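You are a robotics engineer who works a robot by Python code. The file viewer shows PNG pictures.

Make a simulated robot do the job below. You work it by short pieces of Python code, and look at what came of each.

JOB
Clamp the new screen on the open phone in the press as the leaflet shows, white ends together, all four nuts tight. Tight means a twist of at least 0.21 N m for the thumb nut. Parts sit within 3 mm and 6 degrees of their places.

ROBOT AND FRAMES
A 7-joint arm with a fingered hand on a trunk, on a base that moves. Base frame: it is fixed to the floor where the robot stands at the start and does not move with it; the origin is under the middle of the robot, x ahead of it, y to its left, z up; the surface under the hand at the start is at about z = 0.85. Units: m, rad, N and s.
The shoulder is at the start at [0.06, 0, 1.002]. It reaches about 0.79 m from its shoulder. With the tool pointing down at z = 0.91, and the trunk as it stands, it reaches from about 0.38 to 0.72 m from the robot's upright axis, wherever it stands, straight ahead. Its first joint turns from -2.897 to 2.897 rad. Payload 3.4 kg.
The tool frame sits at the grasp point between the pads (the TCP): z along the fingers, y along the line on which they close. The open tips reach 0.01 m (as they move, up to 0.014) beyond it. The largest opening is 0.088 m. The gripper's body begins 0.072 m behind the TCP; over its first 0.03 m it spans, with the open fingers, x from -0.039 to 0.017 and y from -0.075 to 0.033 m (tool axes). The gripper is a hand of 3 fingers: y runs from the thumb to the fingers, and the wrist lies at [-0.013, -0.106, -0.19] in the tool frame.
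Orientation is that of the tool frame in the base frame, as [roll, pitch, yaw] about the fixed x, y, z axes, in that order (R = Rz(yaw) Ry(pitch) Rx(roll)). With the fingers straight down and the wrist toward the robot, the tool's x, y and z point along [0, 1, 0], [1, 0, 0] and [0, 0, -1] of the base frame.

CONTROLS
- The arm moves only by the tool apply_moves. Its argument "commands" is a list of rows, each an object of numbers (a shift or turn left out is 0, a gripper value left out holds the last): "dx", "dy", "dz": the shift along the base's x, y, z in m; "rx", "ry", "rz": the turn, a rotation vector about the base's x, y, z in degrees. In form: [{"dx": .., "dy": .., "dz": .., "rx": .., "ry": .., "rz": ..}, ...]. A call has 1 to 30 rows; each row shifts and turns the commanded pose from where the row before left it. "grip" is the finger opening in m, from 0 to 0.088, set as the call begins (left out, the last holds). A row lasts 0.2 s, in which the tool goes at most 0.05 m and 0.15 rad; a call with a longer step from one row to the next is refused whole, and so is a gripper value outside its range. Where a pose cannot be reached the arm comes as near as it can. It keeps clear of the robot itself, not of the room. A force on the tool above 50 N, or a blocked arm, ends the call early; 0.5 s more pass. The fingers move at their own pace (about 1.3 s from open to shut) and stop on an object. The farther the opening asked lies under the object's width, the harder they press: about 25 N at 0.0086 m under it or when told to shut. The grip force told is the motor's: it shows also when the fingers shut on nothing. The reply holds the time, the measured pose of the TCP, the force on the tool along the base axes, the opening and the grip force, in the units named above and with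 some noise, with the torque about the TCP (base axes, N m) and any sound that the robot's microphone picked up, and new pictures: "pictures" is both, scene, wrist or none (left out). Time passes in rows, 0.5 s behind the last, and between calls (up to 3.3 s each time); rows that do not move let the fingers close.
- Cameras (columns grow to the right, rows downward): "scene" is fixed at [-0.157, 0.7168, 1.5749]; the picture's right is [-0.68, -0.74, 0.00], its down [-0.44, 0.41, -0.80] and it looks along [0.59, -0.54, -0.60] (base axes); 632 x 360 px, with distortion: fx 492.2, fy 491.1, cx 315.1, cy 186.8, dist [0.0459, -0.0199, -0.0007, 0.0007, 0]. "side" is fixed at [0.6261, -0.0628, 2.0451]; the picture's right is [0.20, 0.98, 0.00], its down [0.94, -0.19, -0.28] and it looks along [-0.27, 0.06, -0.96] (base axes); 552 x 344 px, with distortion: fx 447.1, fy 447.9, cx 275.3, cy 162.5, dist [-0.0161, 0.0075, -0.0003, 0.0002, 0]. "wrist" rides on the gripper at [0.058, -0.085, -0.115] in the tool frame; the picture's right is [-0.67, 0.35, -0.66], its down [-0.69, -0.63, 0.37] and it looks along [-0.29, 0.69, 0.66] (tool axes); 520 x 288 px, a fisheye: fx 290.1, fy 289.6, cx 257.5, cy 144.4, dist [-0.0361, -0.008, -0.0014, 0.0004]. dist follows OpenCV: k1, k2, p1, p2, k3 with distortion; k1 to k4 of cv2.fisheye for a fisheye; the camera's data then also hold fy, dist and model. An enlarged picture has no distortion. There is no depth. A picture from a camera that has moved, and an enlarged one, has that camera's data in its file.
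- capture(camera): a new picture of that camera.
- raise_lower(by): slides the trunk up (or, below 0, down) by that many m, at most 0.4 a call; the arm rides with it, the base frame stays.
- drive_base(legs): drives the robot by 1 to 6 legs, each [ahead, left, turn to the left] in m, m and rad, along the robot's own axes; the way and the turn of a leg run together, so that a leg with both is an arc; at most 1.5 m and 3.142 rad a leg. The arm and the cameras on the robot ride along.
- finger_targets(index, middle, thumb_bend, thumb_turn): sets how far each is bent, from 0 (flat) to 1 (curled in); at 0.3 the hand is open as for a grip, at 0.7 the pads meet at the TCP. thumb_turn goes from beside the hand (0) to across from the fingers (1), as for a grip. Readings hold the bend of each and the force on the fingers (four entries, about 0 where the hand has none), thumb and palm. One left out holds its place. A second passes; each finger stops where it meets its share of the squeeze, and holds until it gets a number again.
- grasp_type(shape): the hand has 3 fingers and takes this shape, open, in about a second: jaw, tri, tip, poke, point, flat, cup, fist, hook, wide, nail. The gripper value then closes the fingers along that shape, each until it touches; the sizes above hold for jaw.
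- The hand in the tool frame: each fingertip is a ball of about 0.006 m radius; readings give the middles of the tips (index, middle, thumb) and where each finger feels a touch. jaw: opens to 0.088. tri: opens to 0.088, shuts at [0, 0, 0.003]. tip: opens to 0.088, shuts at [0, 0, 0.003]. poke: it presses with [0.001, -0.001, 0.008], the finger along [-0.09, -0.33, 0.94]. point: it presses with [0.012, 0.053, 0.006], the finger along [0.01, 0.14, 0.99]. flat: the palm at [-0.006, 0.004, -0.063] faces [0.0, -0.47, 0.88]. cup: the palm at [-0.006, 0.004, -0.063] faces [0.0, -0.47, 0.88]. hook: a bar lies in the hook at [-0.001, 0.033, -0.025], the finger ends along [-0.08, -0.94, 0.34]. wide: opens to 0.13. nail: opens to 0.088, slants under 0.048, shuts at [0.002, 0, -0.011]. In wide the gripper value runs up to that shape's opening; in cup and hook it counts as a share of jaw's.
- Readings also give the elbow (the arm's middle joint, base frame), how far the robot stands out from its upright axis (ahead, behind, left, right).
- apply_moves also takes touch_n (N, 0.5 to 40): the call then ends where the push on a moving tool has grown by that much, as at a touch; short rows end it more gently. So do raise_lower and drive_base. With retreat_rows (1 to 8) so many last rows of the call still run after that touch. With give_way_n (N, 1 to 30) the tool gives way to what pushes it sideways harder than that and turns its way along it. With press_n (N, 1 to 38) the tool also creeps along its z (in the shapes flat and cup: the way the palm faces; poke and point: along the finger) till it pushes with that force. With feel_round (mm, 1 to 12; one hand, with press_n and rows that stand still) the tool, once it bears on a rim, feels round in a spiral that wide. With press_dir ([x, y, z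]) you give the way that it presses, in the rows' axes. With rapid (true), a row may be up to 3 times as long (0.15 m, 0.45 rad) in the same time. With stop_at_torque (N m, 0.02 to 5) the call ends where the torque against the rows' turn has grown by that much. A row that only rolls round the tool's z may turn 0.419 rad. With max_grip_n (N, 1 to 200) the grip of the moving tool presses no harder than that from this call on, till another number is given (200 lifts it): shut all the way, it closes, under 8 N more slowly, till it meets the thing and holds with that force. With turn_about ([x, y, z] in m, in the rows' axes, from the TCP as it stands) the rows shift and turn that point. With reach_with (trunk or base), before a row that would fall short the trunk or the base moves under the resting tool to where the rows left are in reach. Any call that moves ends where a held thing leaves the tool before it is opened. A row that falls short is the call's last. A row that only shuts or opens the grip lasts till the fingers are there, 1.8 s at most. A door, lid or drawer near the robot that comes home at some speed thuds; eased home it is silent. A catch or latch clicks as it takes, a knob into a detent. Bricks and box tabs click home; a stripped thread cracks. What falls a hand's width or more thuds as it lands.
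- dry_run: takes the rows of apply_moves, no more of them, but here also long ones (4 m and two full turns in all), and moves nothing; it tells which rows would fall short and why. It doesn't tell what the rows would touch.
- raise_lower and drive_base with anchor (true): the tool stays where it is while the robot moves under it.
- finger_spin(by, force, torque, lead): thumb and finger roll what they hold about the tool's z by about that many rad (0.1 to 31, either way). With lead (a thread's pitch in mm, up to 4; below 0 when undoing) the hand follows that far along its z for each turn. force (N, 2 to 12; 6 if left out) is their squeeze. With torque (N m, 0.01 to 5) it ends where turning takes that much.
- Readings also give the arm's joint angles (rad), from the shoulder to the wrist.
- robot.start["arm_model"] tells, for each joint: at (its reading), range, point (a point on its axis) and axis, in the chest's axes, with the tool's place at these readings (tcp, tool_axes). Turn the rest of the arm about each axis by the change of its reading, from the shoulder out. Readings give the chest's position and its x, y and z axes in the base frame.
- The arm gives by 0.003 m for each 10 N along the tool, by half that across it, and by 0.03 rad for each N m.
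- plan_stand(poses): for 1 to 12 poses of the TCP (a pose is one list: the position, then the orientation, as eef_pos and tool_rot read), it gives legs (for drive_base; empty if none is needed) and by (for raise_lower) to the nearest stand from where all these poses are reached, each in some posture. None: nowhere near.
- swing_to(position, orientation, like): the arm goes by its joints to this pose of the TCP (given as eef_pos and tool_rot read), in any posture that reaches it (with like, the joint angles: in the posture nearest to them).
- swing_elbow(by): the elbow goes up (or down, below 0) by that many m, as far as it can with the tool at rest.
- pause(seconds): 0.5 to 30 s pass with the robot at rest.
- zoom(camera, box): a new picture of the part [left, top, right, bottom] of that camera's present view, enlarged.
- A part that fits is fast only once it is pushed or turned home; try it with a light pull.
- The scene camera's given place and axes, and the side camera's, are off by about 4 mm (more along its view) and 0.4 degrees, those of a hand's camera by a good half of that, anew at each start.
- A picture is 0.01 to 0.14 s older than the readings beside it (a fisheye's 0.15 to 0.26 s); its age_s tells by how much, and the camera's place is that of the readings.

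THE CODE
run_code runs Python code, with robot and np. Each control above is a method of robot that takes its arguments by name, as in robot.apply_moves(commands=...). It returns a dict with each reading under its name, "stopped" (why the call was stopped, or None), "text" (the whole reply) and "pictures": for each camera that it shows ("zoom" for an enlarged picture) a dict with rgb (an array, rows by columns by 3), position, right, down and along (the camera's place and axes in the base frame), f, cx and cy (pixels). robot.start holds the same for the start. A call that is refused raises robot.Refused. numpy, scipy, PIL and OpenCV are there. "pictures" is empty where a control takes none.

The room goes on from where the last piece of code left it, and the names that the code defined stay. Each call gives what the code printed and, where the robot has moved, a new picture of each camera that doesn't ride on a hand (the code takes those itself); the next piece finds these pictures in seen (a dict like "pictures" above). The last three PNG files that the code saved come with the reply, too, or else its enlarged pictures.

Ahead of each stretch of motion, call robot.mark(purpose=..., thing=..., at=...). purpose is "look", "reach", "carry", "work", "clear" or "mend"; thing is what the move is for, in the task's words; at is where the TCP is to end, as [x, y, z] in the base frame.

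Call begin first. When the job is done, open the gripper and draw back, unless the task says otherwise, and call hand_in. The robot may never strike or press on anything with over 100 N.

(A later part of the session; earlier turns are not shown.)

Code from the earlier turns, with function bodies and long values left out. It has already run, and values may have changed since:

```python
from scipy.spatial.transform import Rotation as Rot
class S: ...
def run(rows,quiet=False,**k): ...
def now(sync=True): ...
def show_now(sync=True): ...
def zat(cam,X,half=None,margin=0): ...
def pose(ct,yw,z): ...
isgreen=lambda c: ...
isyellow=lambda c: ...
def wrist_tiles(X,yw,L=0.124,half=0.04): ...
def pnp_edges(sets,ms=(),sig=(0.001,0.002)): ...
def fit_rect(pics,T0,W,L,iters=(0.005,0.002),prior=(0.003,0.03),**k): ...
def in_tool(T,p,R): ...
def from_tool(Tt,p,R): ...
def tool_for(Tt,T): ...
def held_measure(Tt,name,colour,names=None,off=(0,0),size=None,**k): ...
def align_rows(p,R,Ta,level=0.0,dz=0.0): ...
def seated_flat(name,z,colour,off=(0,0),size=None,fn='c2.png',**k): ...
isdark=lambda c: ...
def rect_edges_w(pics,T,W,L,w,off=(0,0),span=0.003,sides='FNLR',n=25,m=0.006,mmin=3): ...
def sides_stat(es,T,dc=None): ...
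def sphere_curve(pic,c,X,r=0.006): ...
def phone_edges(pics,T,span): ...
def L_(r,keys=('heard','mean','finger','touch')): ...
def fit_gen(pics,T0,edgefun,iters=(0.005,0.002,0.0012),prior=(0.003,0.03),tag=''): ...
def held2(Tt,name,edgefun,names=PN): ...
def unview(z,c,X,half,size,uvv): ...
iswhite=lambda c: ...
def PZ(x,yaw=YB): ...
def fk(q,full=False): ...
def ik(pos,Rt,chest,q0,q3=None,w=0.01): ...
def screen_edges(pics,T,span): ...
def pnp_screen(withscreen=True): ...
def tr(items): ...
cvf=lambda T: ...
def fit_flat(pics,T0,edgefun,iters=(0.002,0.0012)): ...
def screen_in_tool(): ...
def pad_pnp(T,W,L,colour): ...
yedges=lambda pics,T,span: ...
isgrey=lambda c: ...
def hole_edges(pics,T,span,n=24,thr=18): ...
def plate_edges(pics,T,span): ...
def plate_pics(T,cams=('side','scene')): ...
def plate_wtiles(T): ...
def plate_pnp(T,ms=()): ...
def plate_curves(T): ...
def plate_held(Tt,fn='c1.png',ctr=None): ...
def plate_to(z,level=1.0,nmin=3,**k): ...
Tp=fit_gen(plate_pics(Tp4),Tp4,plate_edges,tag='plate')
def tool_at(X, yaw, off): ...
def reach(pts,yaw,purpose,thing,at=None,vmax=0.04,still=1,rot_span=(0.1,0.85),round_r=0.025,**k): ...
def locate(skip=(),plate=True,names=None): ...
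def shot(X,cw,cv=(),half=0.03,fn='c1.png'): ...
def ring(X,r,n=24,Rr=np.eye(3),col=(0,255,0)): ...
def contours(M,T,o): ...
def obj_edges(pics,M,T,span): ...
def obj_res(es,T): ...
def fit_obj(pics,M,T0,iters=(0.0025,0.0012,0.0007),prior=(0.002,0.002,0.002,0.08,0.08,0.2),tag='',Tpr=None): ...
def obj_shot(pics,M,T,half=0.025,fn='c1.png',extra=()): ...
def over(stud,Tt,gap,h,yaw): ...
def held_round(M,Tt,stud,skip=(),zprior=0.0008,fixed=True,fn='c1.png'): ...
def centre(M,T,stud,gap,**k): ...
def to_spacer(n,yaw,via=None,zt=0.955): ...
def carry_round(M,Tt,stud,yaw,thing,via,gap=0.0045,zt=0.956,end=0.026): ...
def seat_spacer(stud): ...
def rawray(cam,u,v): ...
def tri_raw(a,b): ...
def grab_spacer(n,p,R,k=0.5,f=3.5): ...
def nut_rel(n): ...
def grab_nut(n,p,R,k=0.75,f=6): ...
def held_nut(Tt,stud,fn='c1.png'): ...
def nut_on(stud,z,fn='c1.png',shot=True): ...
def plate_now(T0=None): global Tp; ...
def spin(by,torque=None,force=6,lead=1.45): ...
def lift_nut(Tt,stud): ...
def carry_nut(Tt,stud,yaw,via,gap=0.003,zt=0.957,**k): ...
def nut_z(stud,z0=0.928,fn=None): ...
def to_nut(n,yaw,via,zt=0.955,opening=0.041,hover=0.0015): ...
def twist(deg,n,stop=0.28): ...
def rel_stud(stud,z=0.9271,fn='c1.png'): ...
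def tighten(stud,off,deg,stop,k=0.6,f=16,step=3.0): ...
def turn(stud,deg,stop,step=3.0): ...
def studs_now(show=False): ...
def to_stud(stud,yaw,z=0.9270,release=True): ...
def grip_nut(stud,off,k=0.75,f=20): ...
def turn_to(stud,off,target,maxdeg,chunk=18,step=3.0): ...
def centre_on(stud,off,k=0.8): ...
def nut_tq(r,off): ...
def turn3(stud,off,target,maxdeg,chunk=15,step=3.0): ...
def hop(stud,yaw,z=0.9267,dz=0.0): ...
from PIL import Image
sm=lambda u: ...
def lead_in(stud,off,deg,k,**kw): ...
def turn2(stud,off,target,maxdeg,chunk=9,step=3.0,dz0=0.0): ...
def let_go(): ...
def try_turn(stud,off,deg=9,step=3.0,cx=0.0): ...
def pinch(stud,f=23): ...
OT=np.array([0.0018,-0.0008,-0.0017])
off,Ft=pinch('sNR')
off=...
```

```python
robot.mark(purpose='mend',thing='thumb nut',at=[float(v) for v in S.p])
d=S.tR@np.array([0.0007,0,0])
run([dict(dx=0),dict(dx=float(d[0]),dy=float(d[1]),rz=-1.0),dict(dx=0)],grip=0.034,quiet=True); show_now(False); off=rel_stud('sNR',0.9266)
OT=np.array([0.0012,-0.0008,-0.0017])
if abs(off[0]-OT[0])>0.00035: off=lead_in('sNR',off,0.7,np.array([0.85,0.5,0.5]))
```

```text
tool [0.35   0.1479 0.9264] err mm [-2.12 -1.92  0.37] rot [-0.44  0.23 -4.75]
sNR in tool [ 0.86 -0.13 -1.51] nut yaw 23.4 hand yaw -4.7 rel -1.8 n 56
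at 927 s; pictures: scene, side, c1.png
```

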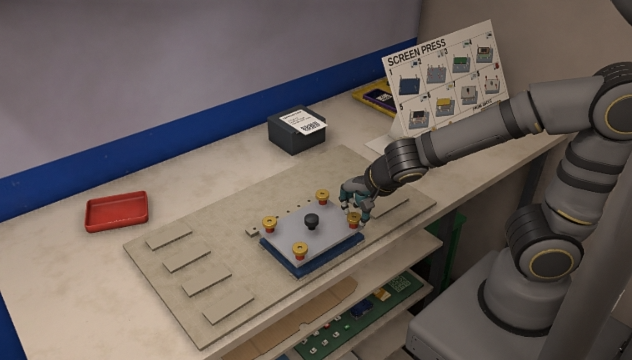

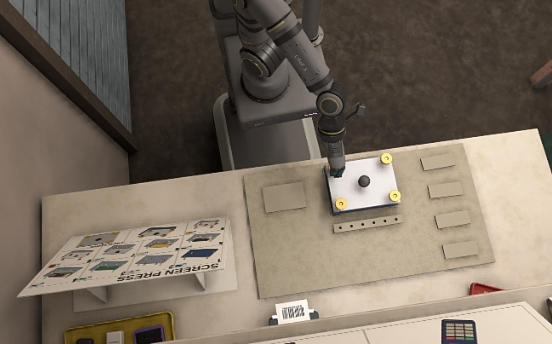

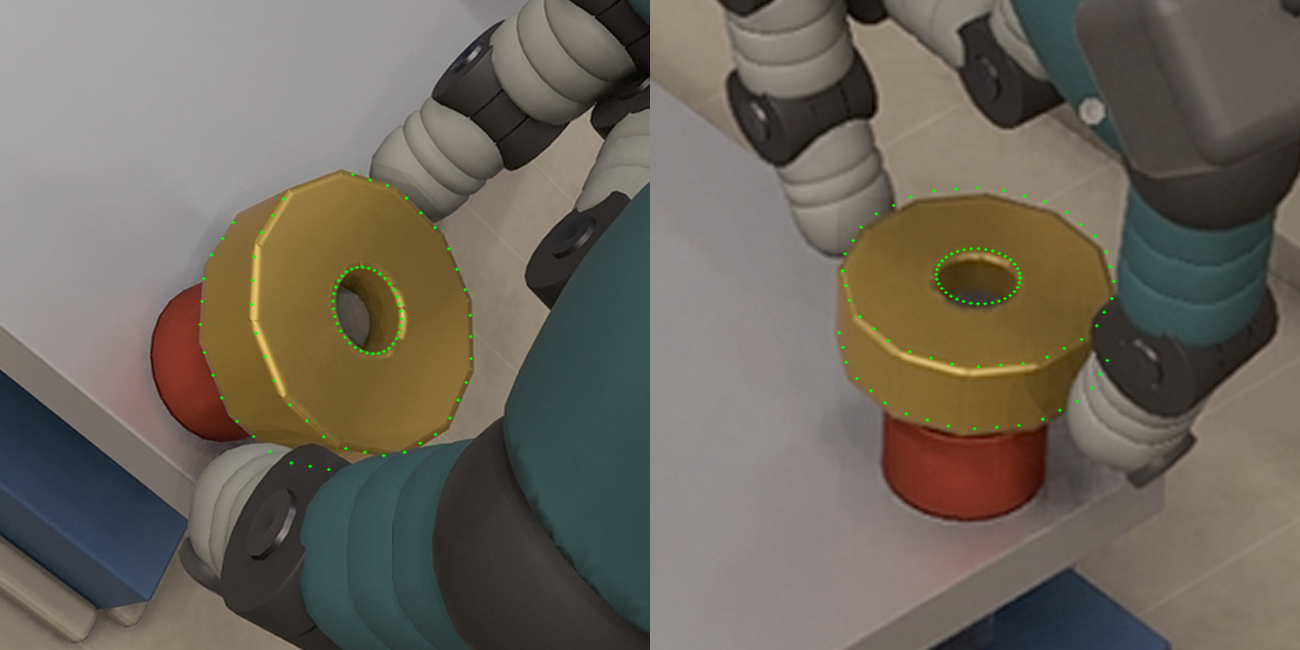

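```python
off,Ft=pinch('sNR',22)
if abs(Ft[0])<3.5 and -0.0012<off[0]<0.003:
    off=try_turn('sNR',off)
    if np.linalg.norm(S.last['wrist_force'])<6.5: off=try_turn('sNR',off,7.5,2.5)
```

```text
t 928.7 pos [0.35, 0.1459, 0.9238] cmd [0.3521 0.1498 0.9261] rot [-0.5   0.34 -4.69] F [0.2, -3.7, 1.0] T [-0.04, 0.0, -0.04] w 0.0208 gf 22.3 stop None
sNR in tool [ 2.99 -0.54 -2.59] nut yaw 23.5 hand yaw -4.7 rel -1.8 n 53
   F tool [-3.7  0.5 -1. ] [19.8, 0.0, 0.0, 0.1, 19.4, 0.1] [0.0003, -0.0074, -0.0003]
at 929 s; pictures: scene, side, c1.png
```

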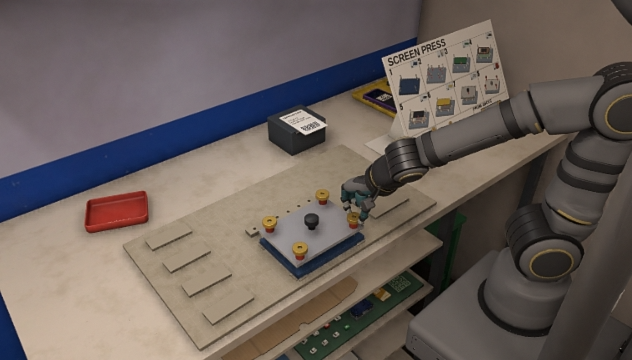

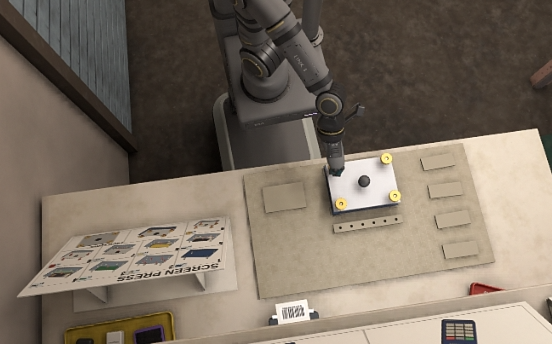

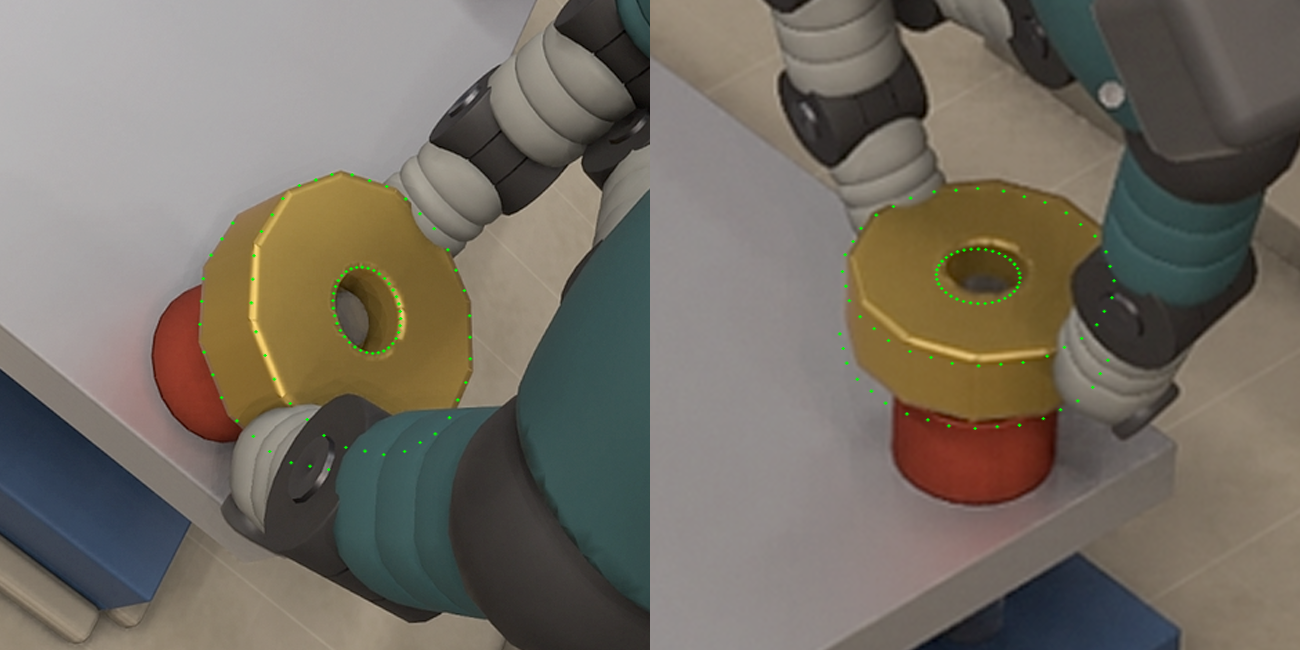

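```python
t=robot.dry_run(commands=[dict(rz=-5)]*10)['text']; print(t)
if 'every row' in t:
    robot.mark(purpose='mend',thing='thumb nut',at=[float(v) for v in S.p])
    OT=np.array([0.0015,-0.0008,-0.0017])
    o=np.array([0.0009,-0.0003,0]); rr=(S.tR@o)*[1,1,0]; c=rr-Rot.from_rotvec([0,0,-24],degrees=True).apply(rr)
    run([dict(dx=0)]*2+[dict(rz=-6,dx=float(c[0]/4),dy=float(c[1]/4))]*4,grip=0.038,quiet=True); show_now(False); off=rel_stud('sNR',0.9266)
    if abs(off[0]-OT[0])>0.00035 or np.abs(off-OT).max()>0.0013: off=lead_in('sNR',off,1.5,np.array([0.9,0.7,0.7]))
    print(S.last['joint angles'])
```

```text
every row is in reach
fingertips at the last pose, as now bent (base frame): [[0.361, 0.134, 0.922], [0.344, 0.147, 0.973], [0.34, 0.162, 0.923]]
tool [0.35   0.1486 0.9257] err mm [-1.7  -1.2  -0.39] rot [ -0.34   0.24 -28.72]
sNR in tool [ 1.34 -0.28 -2.14] nut yaw 22.6 hand yaw -28.7 rel -8.6 n 67
[-0.698, -0.15, -0.065, 2.323, -0.82, 0.855, 1.649]
at 931 s; pictures: scene, side, c1.png
```

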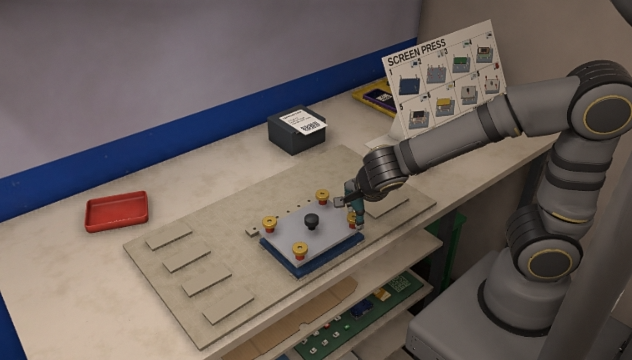

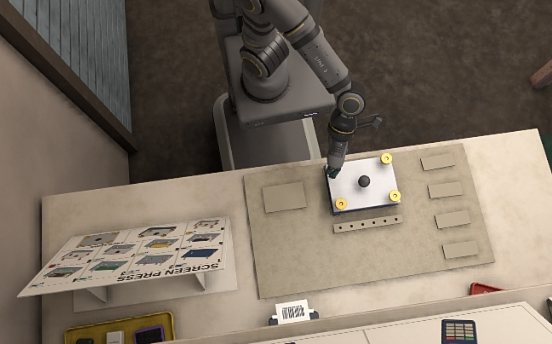

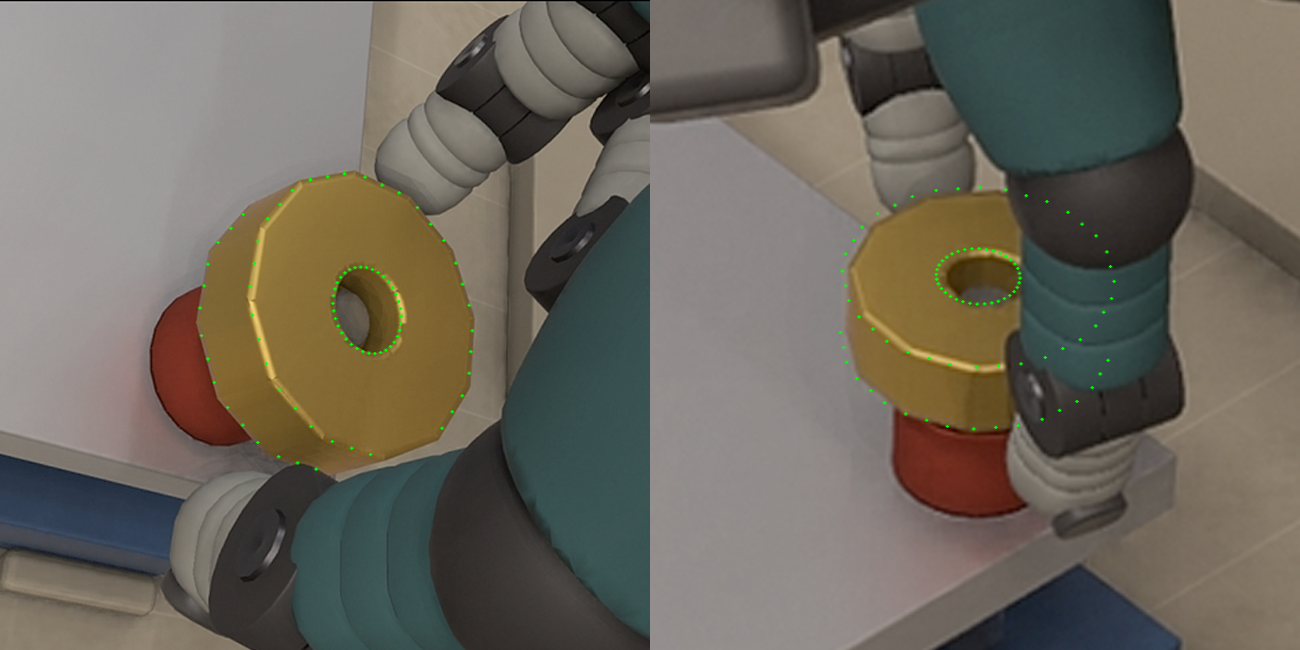

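```python
off,Ft=pinch('sNR',23)
if abs(Ft[0])<3.5 and -0.0012<off[0]<0.003:
    off=try_turn('sNR',off)
    if np.linalg.norm(S.last['wrist_force'])<6.5: off=try_turn('sNR',off,7.5,2.5)
```

```text
t 933.1 pos [0.3514, 0.1478, 0.9258] cmd [0.3517 0.1498 0.9261] rot [ -0.31   0.17 -28.52] F [1.2, -1.1, -0.4] T [0.01, -0.04, -0.02] w 0.018 gf 23.1 stop None
sNR in tool [ 1.44 -0.6  -2.15] nut yaw 23.5 hand yaw -28.7 rel -7.8 n 57
   F tool [-0.4  1.6  0.4] [23.7, 0.0, 0.1, 0.1, 22.5, 0.0] [0.0, -0.0073, 0.0002]
t 934.2 pos [0.3517, 0.1484, 0.9259] cmd [0.3514 0.1499 0.9261] rot [ -0.13   0.33 -37.69] F [3.5, -1.0, -0.3] T [-0.05, -0.03, 0.09] w 0.018 gf 22.9 stop None
sNR in tool [ 0.71 -0.45 -1.94] nut yaw 22.6 hand yaw -37.8 rel 0.4 n 55
   nut torque 0.093 F tool [1.4 3.4 0.3] [25.1, 0.0, 0.0, 0.1, 21.5, 0.1] [0.0013, -0.0068, -0.0028]
t 935.2 pos [0.3515, 0.1481, 0.9261] cmd [0.3513 0.1499 0.9261] rot [  0.16   0.54 -44.91] F [3.4, -0.9, 0.2] T [-0.08, -0.12, 0.24] w 0.0184 gf 22.9 stop None
sNR in tool [ 0.55 -0.73 -2.3 ] nut yaw 22.9 hand yaw -45.0 rel 7.9 n 58
   nut torque 0.243 F tool [ 1.8  3.  -0.2] [26.6, 0.1, 0.0, 0.0, 22.7, 0.0] [0.0017, -0.0068, -0.0043]
at 935 s; pictures: scene, side, c1.png
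```

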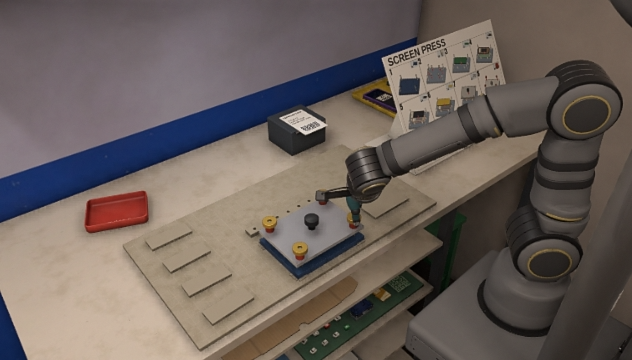

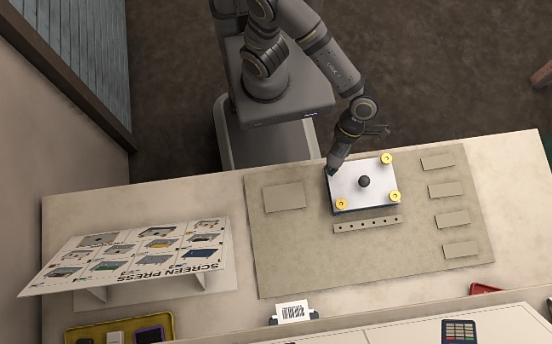

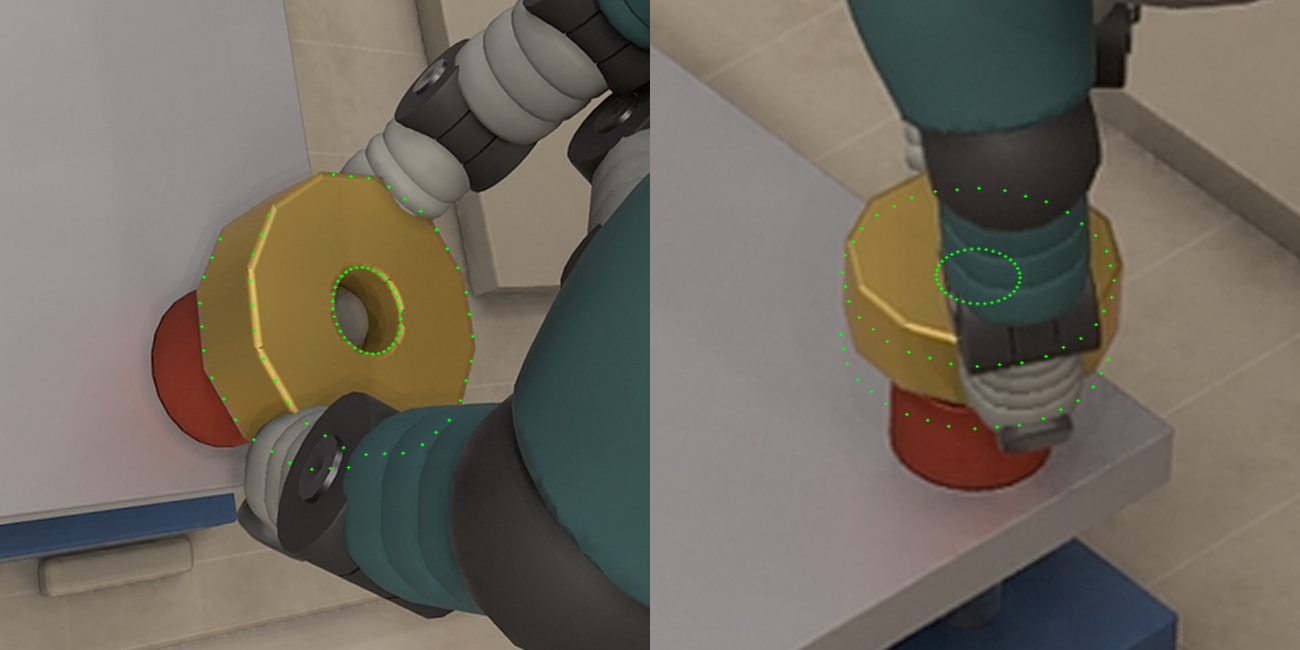

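```python
off=try_turn('sNR',off,4.5,2.25)
```

```text
t 936.2 pos [0.352, 0.1482, 0.9261] cmd [0.3513 0.1499 0.9261] rot [  0.03   0.48 -49.38] F [5.2, -1.0, -0.1] T [-0.03, -0.1, 0.42] w 0.0178 gf 22.7 stop None
sNR in tool [ 0.18 -0.95 -2.33] nut yaw 23.9 hand yaw -49.4 rel 13.4 n 62
   nut torque 0.424 F tool [3.3 4.1 0.1] [29.9, 0.0, 0.0, 0.1, 25.4, 0.1] [0.0017, -0.0068, -0.0054]
at 936 s; pictures: scene, side, c1.png
```

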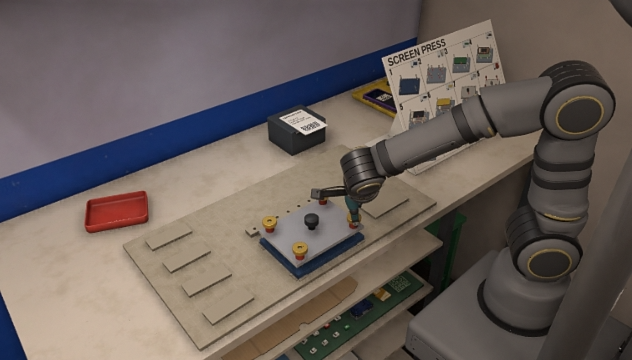

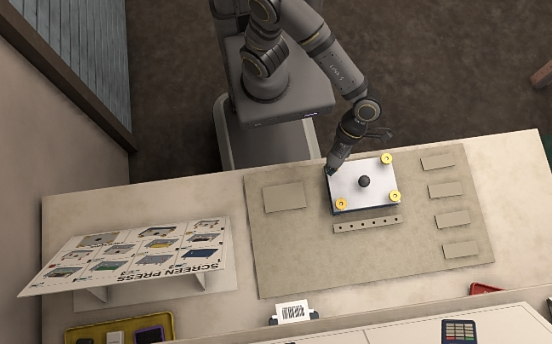

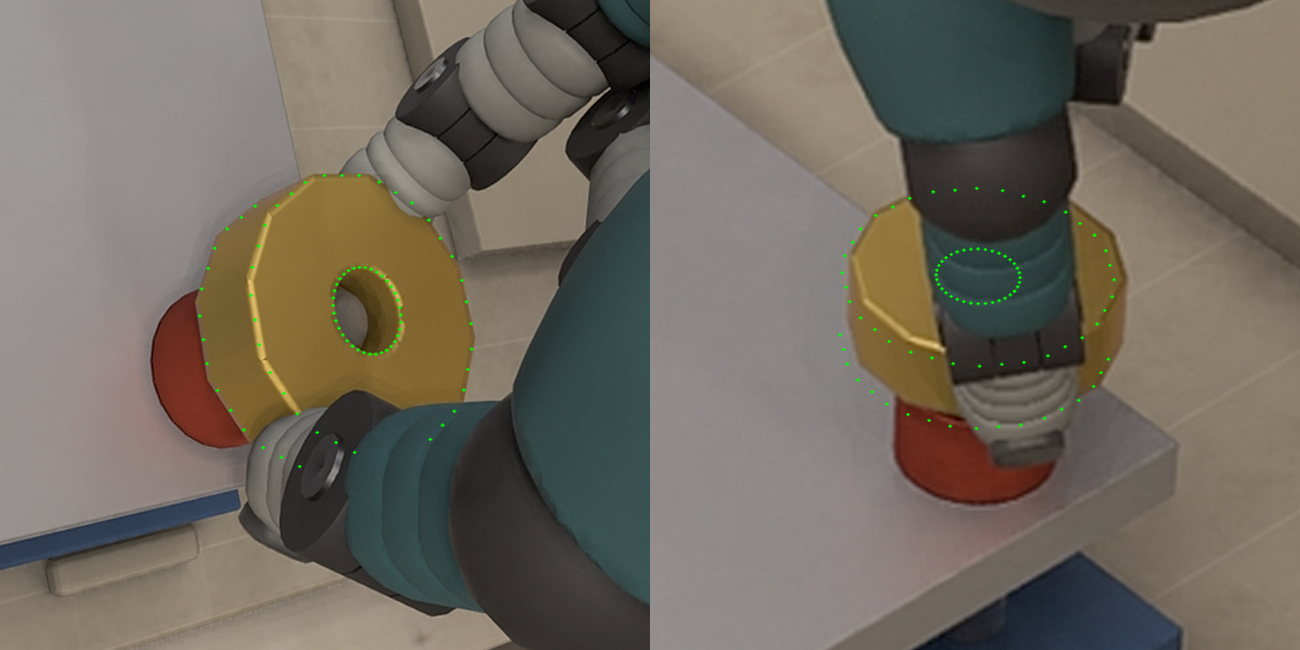

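```python
let_go()
OT=np.array([0.0015,-0.0008,-0.0019])
off=hop('sFL',17.0,z=0.9267)
off=lead_in('sFL',off,2.5,np.array([0.85,0.8,0.7]),grip=0.036)
if abs(off[0]-OT[0])>0.0004 or np.abs(off-OT).max()>0.0013: off=lead_in('sFL',off,1.5,np.array([0.9,0.7,0.7]))
```

```text
t 942.8 pos [0.4567, 0.2814, 0.9256] cmd [0.4586 0.282  0.9248] rot [-0.24  0.46 16.17] F [0.3, 0.4, -0.3] T [0.01, 0.02, 0.01] w 0.0432 gf 0.0 stop None
tool [0.4582 0.2808 0.9259] err mm [-0.35 -1.19  1.06] rot [-0.24  0.4  16.06]
[-0.546, 0.271, 0.031, 1.824, -0.417, 0.464, 0.609]
sFL in tool [ 1.32  0.1  -0.17] nut yaw 5.2 hand yaw 16.1 rel -10.9 n 57
tool [0.4594 0.2807 0.9241] err mm [ 0.04 -1.3   0.56] rot [-0.35  0.34 13.59]
sFL in tool [ 1.94  0.2  -2.46] nut yaw 4.9 hand yaw 13.6 rel -8.7 n 55
tool [0.4594 0.2811 0.9242] err mm [-0.55 -1.51  0.25] rot [-0.29  0.4  12.  ]
sFL in tool [ 2.17 -0.91 -2.14] nut yaw 5.3 hand yaw 12.0 rel -6.7 n 54
at 944 s; pictures: scene, side, c1.png
```

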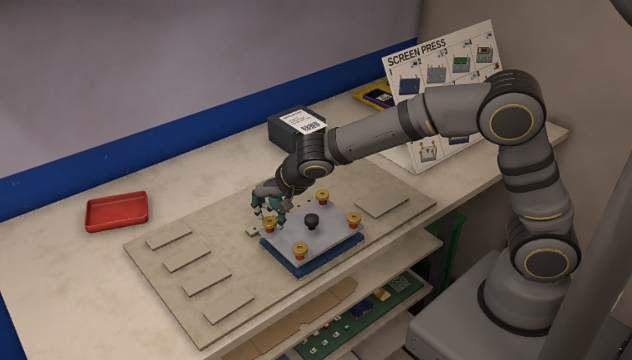

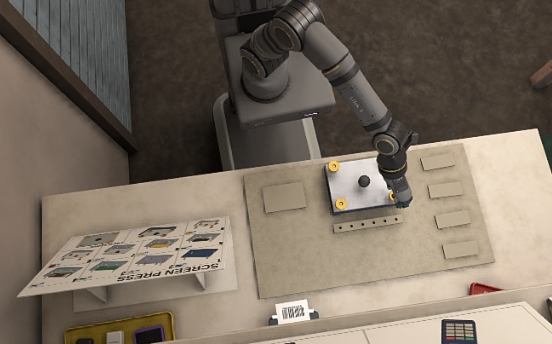

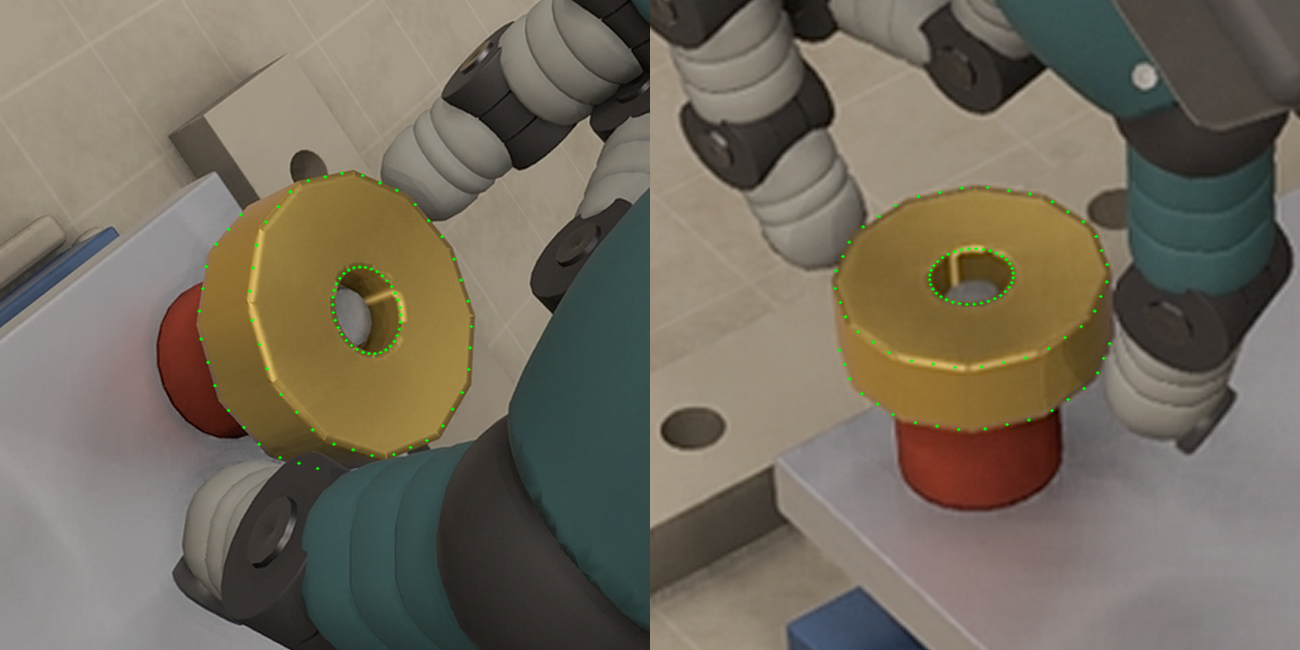

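```python
d=S.tR@np.array([0.0006,0,0])
robot.mark(purpose='work',thing='thumb nut',at=[float(v) for v in S.p+d])
r=run([dict(dx=float(d[0]),dy=float(d[1]))]+[dict(dx=0)]*4,grip=0.0,max_grip_n=23); now(False); off=rel_stud('sFL',0.9266); Ft=S.tR.T@np.array(r['wrist_force']); print(Ft.round(1),r['finger forces'])
if abs(Ft[0])<3.5 and -0.0012<off[0]<0.003:
    off=try_turn('sFL',off)
    if np.linalg.norm(S.last['wrist_force'])<6.5: off=try_turn('sFL',off,7.5,2.5)
```

```text
t 946.2 pos [0.4597, 0.2822, 0.9237] cmd [0.4598 0.2832 0.924 ] rot [-0.56  0.38 11.98] F [0.1, -1.1, -0.7] T [0.0, -0.06, -0.06] w 0.0191 gf 22.5 stop None
sFL in tool [ 1.31 -0.85 -1.85] nut yaw 4.4 hand yaw 11.9 rel -7.5 n 47
[-1.1 -0.1  0.7] [21.9, 0.0, 0.0, 0.0, 22.3, 0.1]
t 947.4 pos [0.4594, 0.2826, 0.9235] cmd [0.4596 0.283  0.924 ] rot [-0.41  0.14  3.33] F [1.5, 2.1, -0.2] T [0.0, -0.03, 0.08] w 0.0184 gf 22.8 stop None
sFL in tool [ 0.83 -0.85 -2.25] nut yaw 5.0 hand yaw 3.1 rel 1.9 n 49
   nut torque 0.083 F tool [2.  1.6 0.2] [23.9, 0.0, 0.1, 0.1, 22.5, 0.0] [0.0003, -0.0082, -0.0027]
t 948.5 pos [0.4592, 0.283, 0.9248] cmd [0.4595 0.2829 0.924 ] rot [-0.34  0.05 -3.77] F [3.1, 4.2, 0.3] T [-0.01, -0.04, 0.3] w 0.0182 gf 23.2 stop None
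sFL in tool [ 0.39 -1.7  -2.98] nut yaw 5.9 hand yaw -3.9 rel 9.8 n 48
   nut torque 0.309 F tool [ 4.4  2.8 -0.3] [26.5, 0.0, 0.0, 0.0, 23.0, 0.0] [0.0013, -0.0082, -0.004]
at 949 s; pictures: scene, side, c1.png
```

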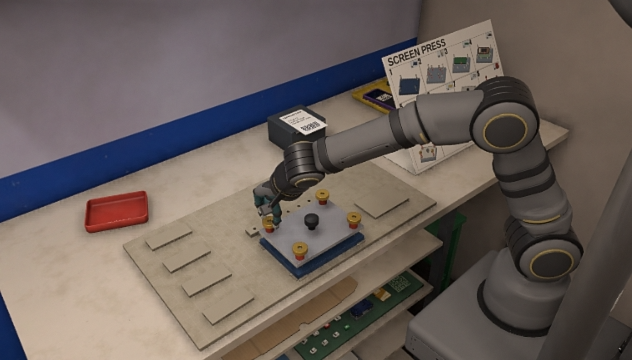

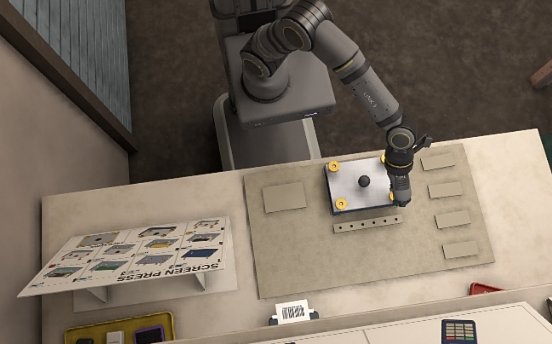

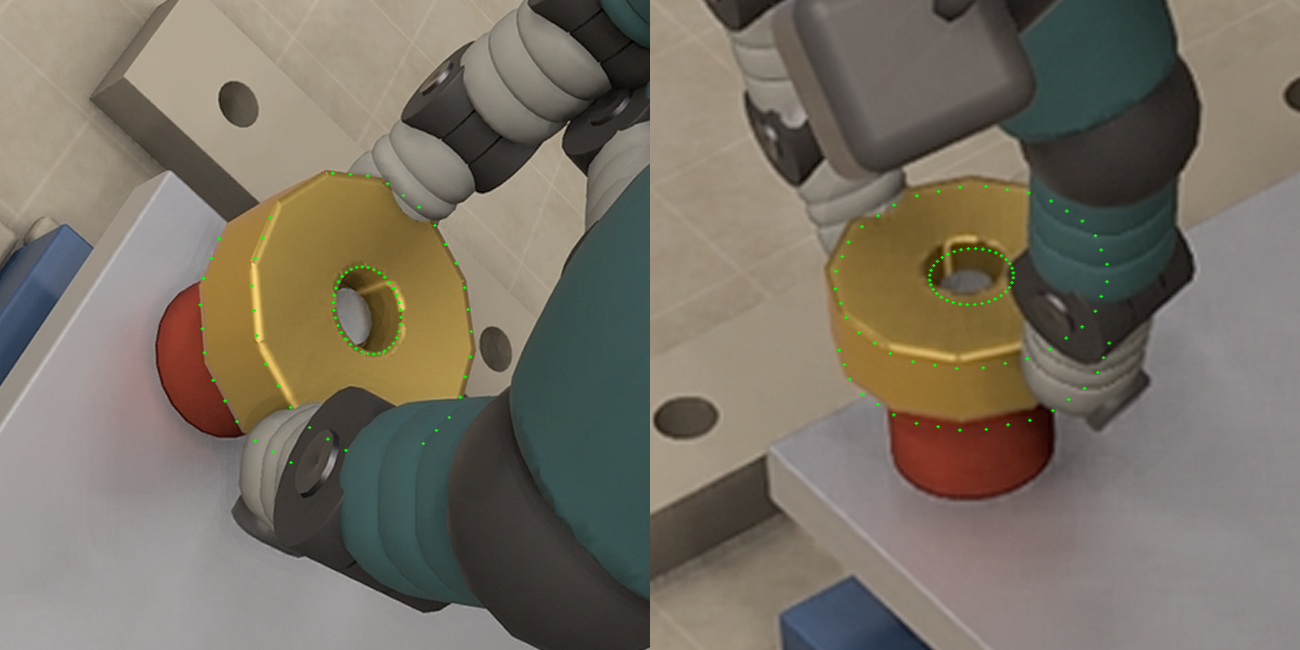

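```python
end=[0.42,0.06,1.06]
robot.mark(purpose='clear',thing='thumb nut',at=end)
run([dict(dx=0)]*2,grip=0.06,quiet=True); now()
reach([[S.p[0],S.p[1],1.02],end],0.0,None,'thumb nut',round_r=0.06,vmax=0.045,grip=0.08)
plate_now(); studs_now()
for s in ('sFL','sFR','sNL','sNR'): nut_z(s,0.9267)
X=np.array([Tp[1][0],Tp[1][1],0.895])
a=zat('scene',X,half=0.11); b=zat('side',X,half=0.11)
Image.fromarray(a['rgb']).resize((1264,720),Image.LANCZOS).save('f1.png'); Image.fromarray(b['rgb']).resize((1104,688),Image.LANCZOS).save('f2.png')
```

```text
t 953.7 pos [0.4212, 0.0588, 1.0623] cmd [0.42 0.06 1.06] rot [ 0.23  0.2  -1.08] F [-0.8, -0.3, 0.4] T [0.0, 0.0, 0.03] w 0.0797 gf 0.0 stop None
tool [0.4213 0.0576 1.0628] err mm [ 1.26 -2.38  2.8 ] rot [ 0.19  0.07 -1.06]
plate fit [0.4043 0.2166 0.9009] rpy [-0.03  0.01 -3.26] {'F': (69, 85), 'N': (76, 76), 'L': (66, 75), 'R': (53, 56)}
plate top at studs {'tFL': np.float64(0.9009), 'tFR': np.float64(0.901), 'tNL': np.float64(0.9009), 'tNR': np.float64(0.901)}
sFL [0.4572 0.2832] moved [-0.06  0.07] yaw 5.6 n 57
sFR [0.4498 0.1432] moved [-0.02 -0.17] yaw 0.7 n 60
sNL [0.3573 0.2888] moved [-0.06  0.04] yaw 28.8 n 52
sNR [0.3498 0.1488] moved [-0.03 -0.08] yaw 26.7 n 62
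sFL scene z 0.92687 xy [0.16 0.3 ] yaw 5.4 n 65
sFL side z 0.92687 xy [0.34 0.12] yaw 4.8 n 60
sFR scene z 0.92678 xy [0.31 0.06] yaw 2.3 n 64
sFR side z 0.92678 xy [0.17 0.34] yaw 0.6 n 56
sNL scene z 0.92685 xy [0.16 0.29] yaw 26.2 n 61
sNL side z 0.92685 xy [0.38 0.14] yaw 25.7 n 56
sNR scene z 0.92677 xy [0.2  0.07] yaw 24.2 n 67
sNR side z 0.92677 xy [0.22 0.3 ] yaw 28.6 n 59
at 954 s; pictures: scene, side, f1.png, f2.png
```

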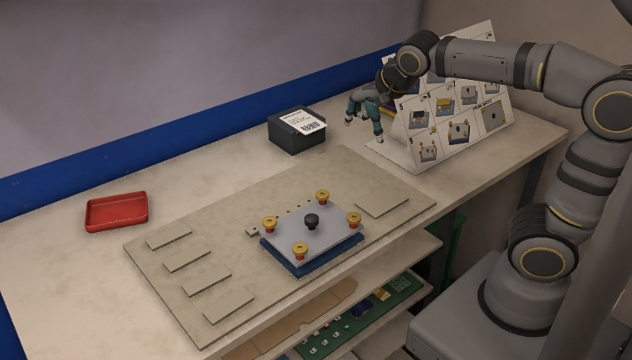

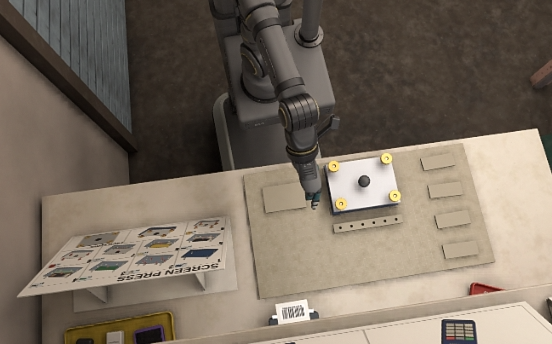

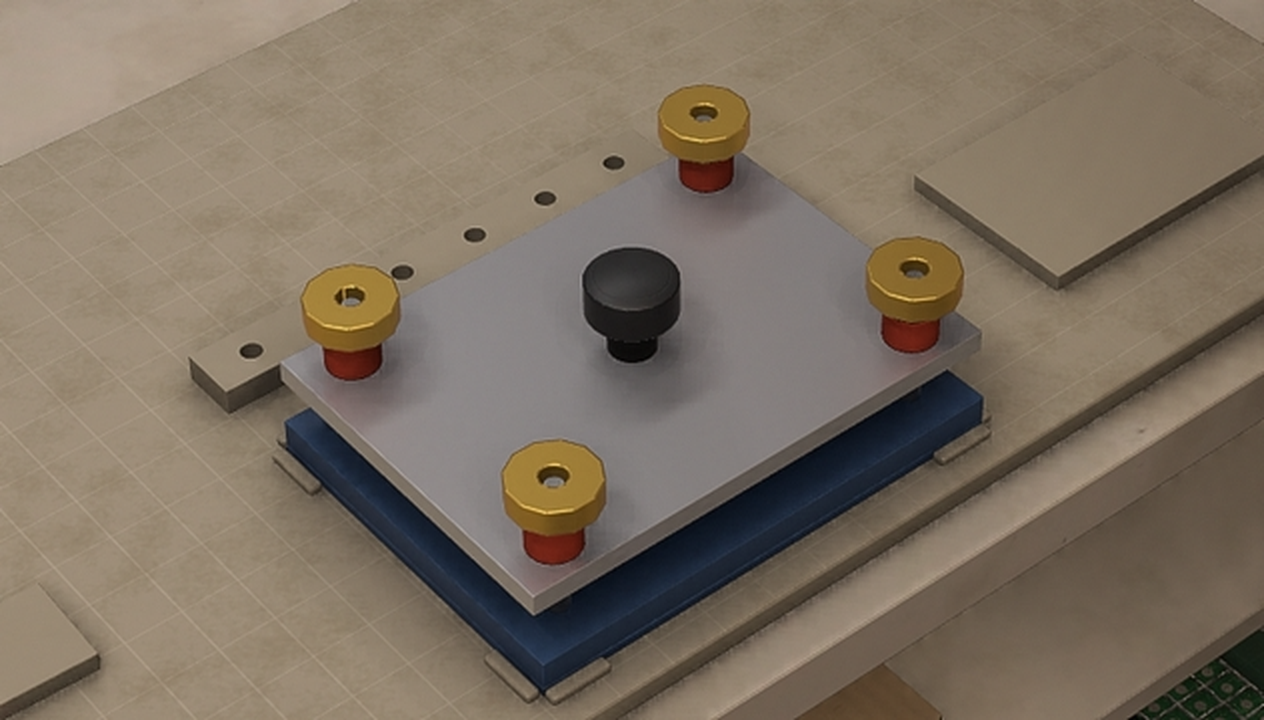

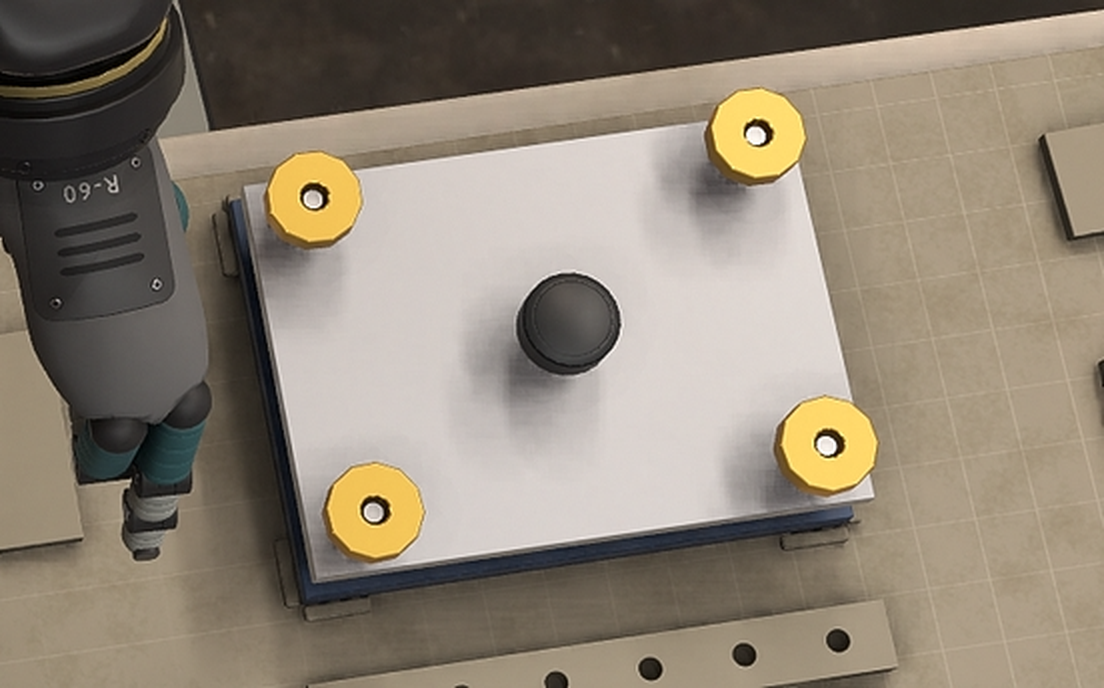

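```python
z=robot.zoom(camera='scene',box=[400,85,530,175])['pictures']['zoom']; Image.fromarray(z['rgb']).resize((int(z['rgb'].shape[1]*2),int(z['rgb'].shape[0]*2)),Image.LANCZOS).save('f1.png')
z=robot.zoom(camera='side',box=[10,200,240,310])['pictures']['zoom']; Image.fromarray(z['rgb'][::-1,::-1]).resize((int(z['rgb'].shape[1]*2),int(z['rgb'].shape[0]*2)),Image.LANCZOS).save('f2.png')
print([l[2].get('sound') for l in S.log[-80:] if l[2].get('sound')], [ln for l in S.log[-120:] for ln in l[2]['text'].split('\n') if 'sound' in ln or 'crack' in ln])
```

```text
[] []
at 954 s; pictures: f1.png, f2.png
```

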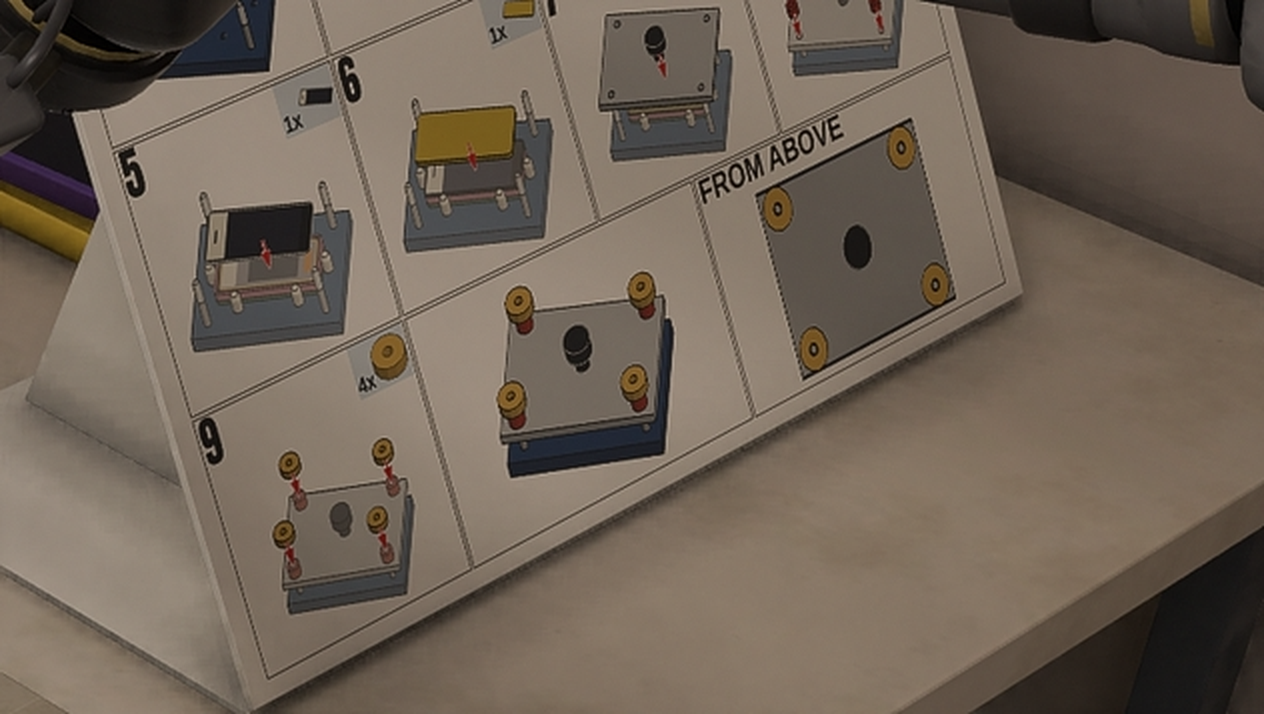

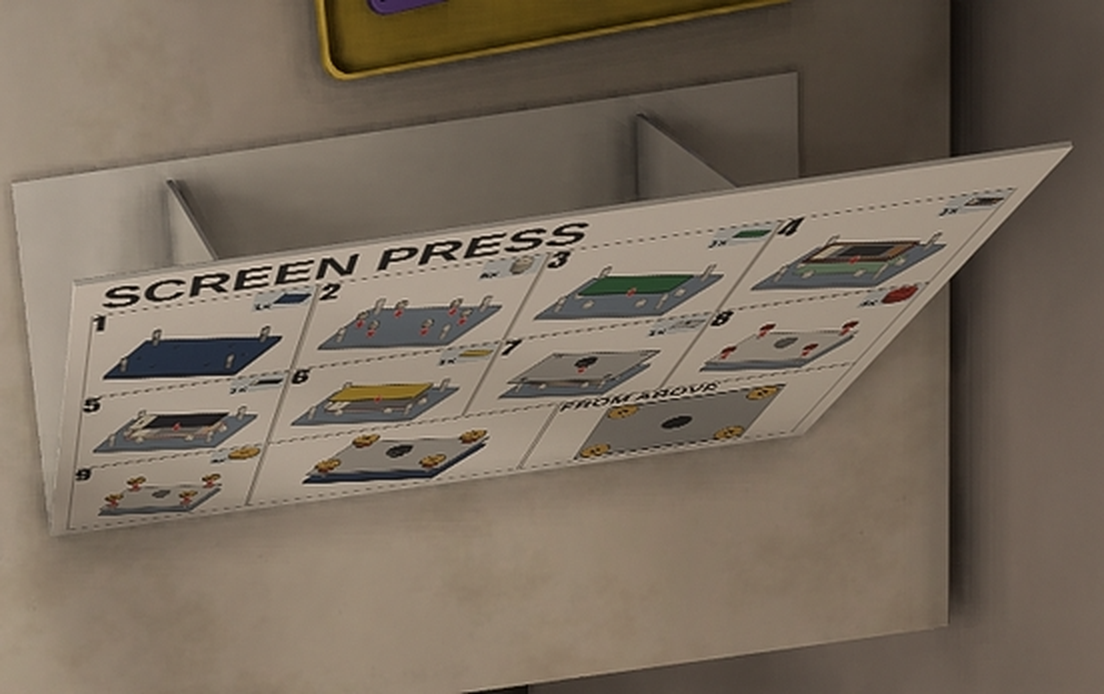

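Request:
hand_in()

```text
Handed in.
```

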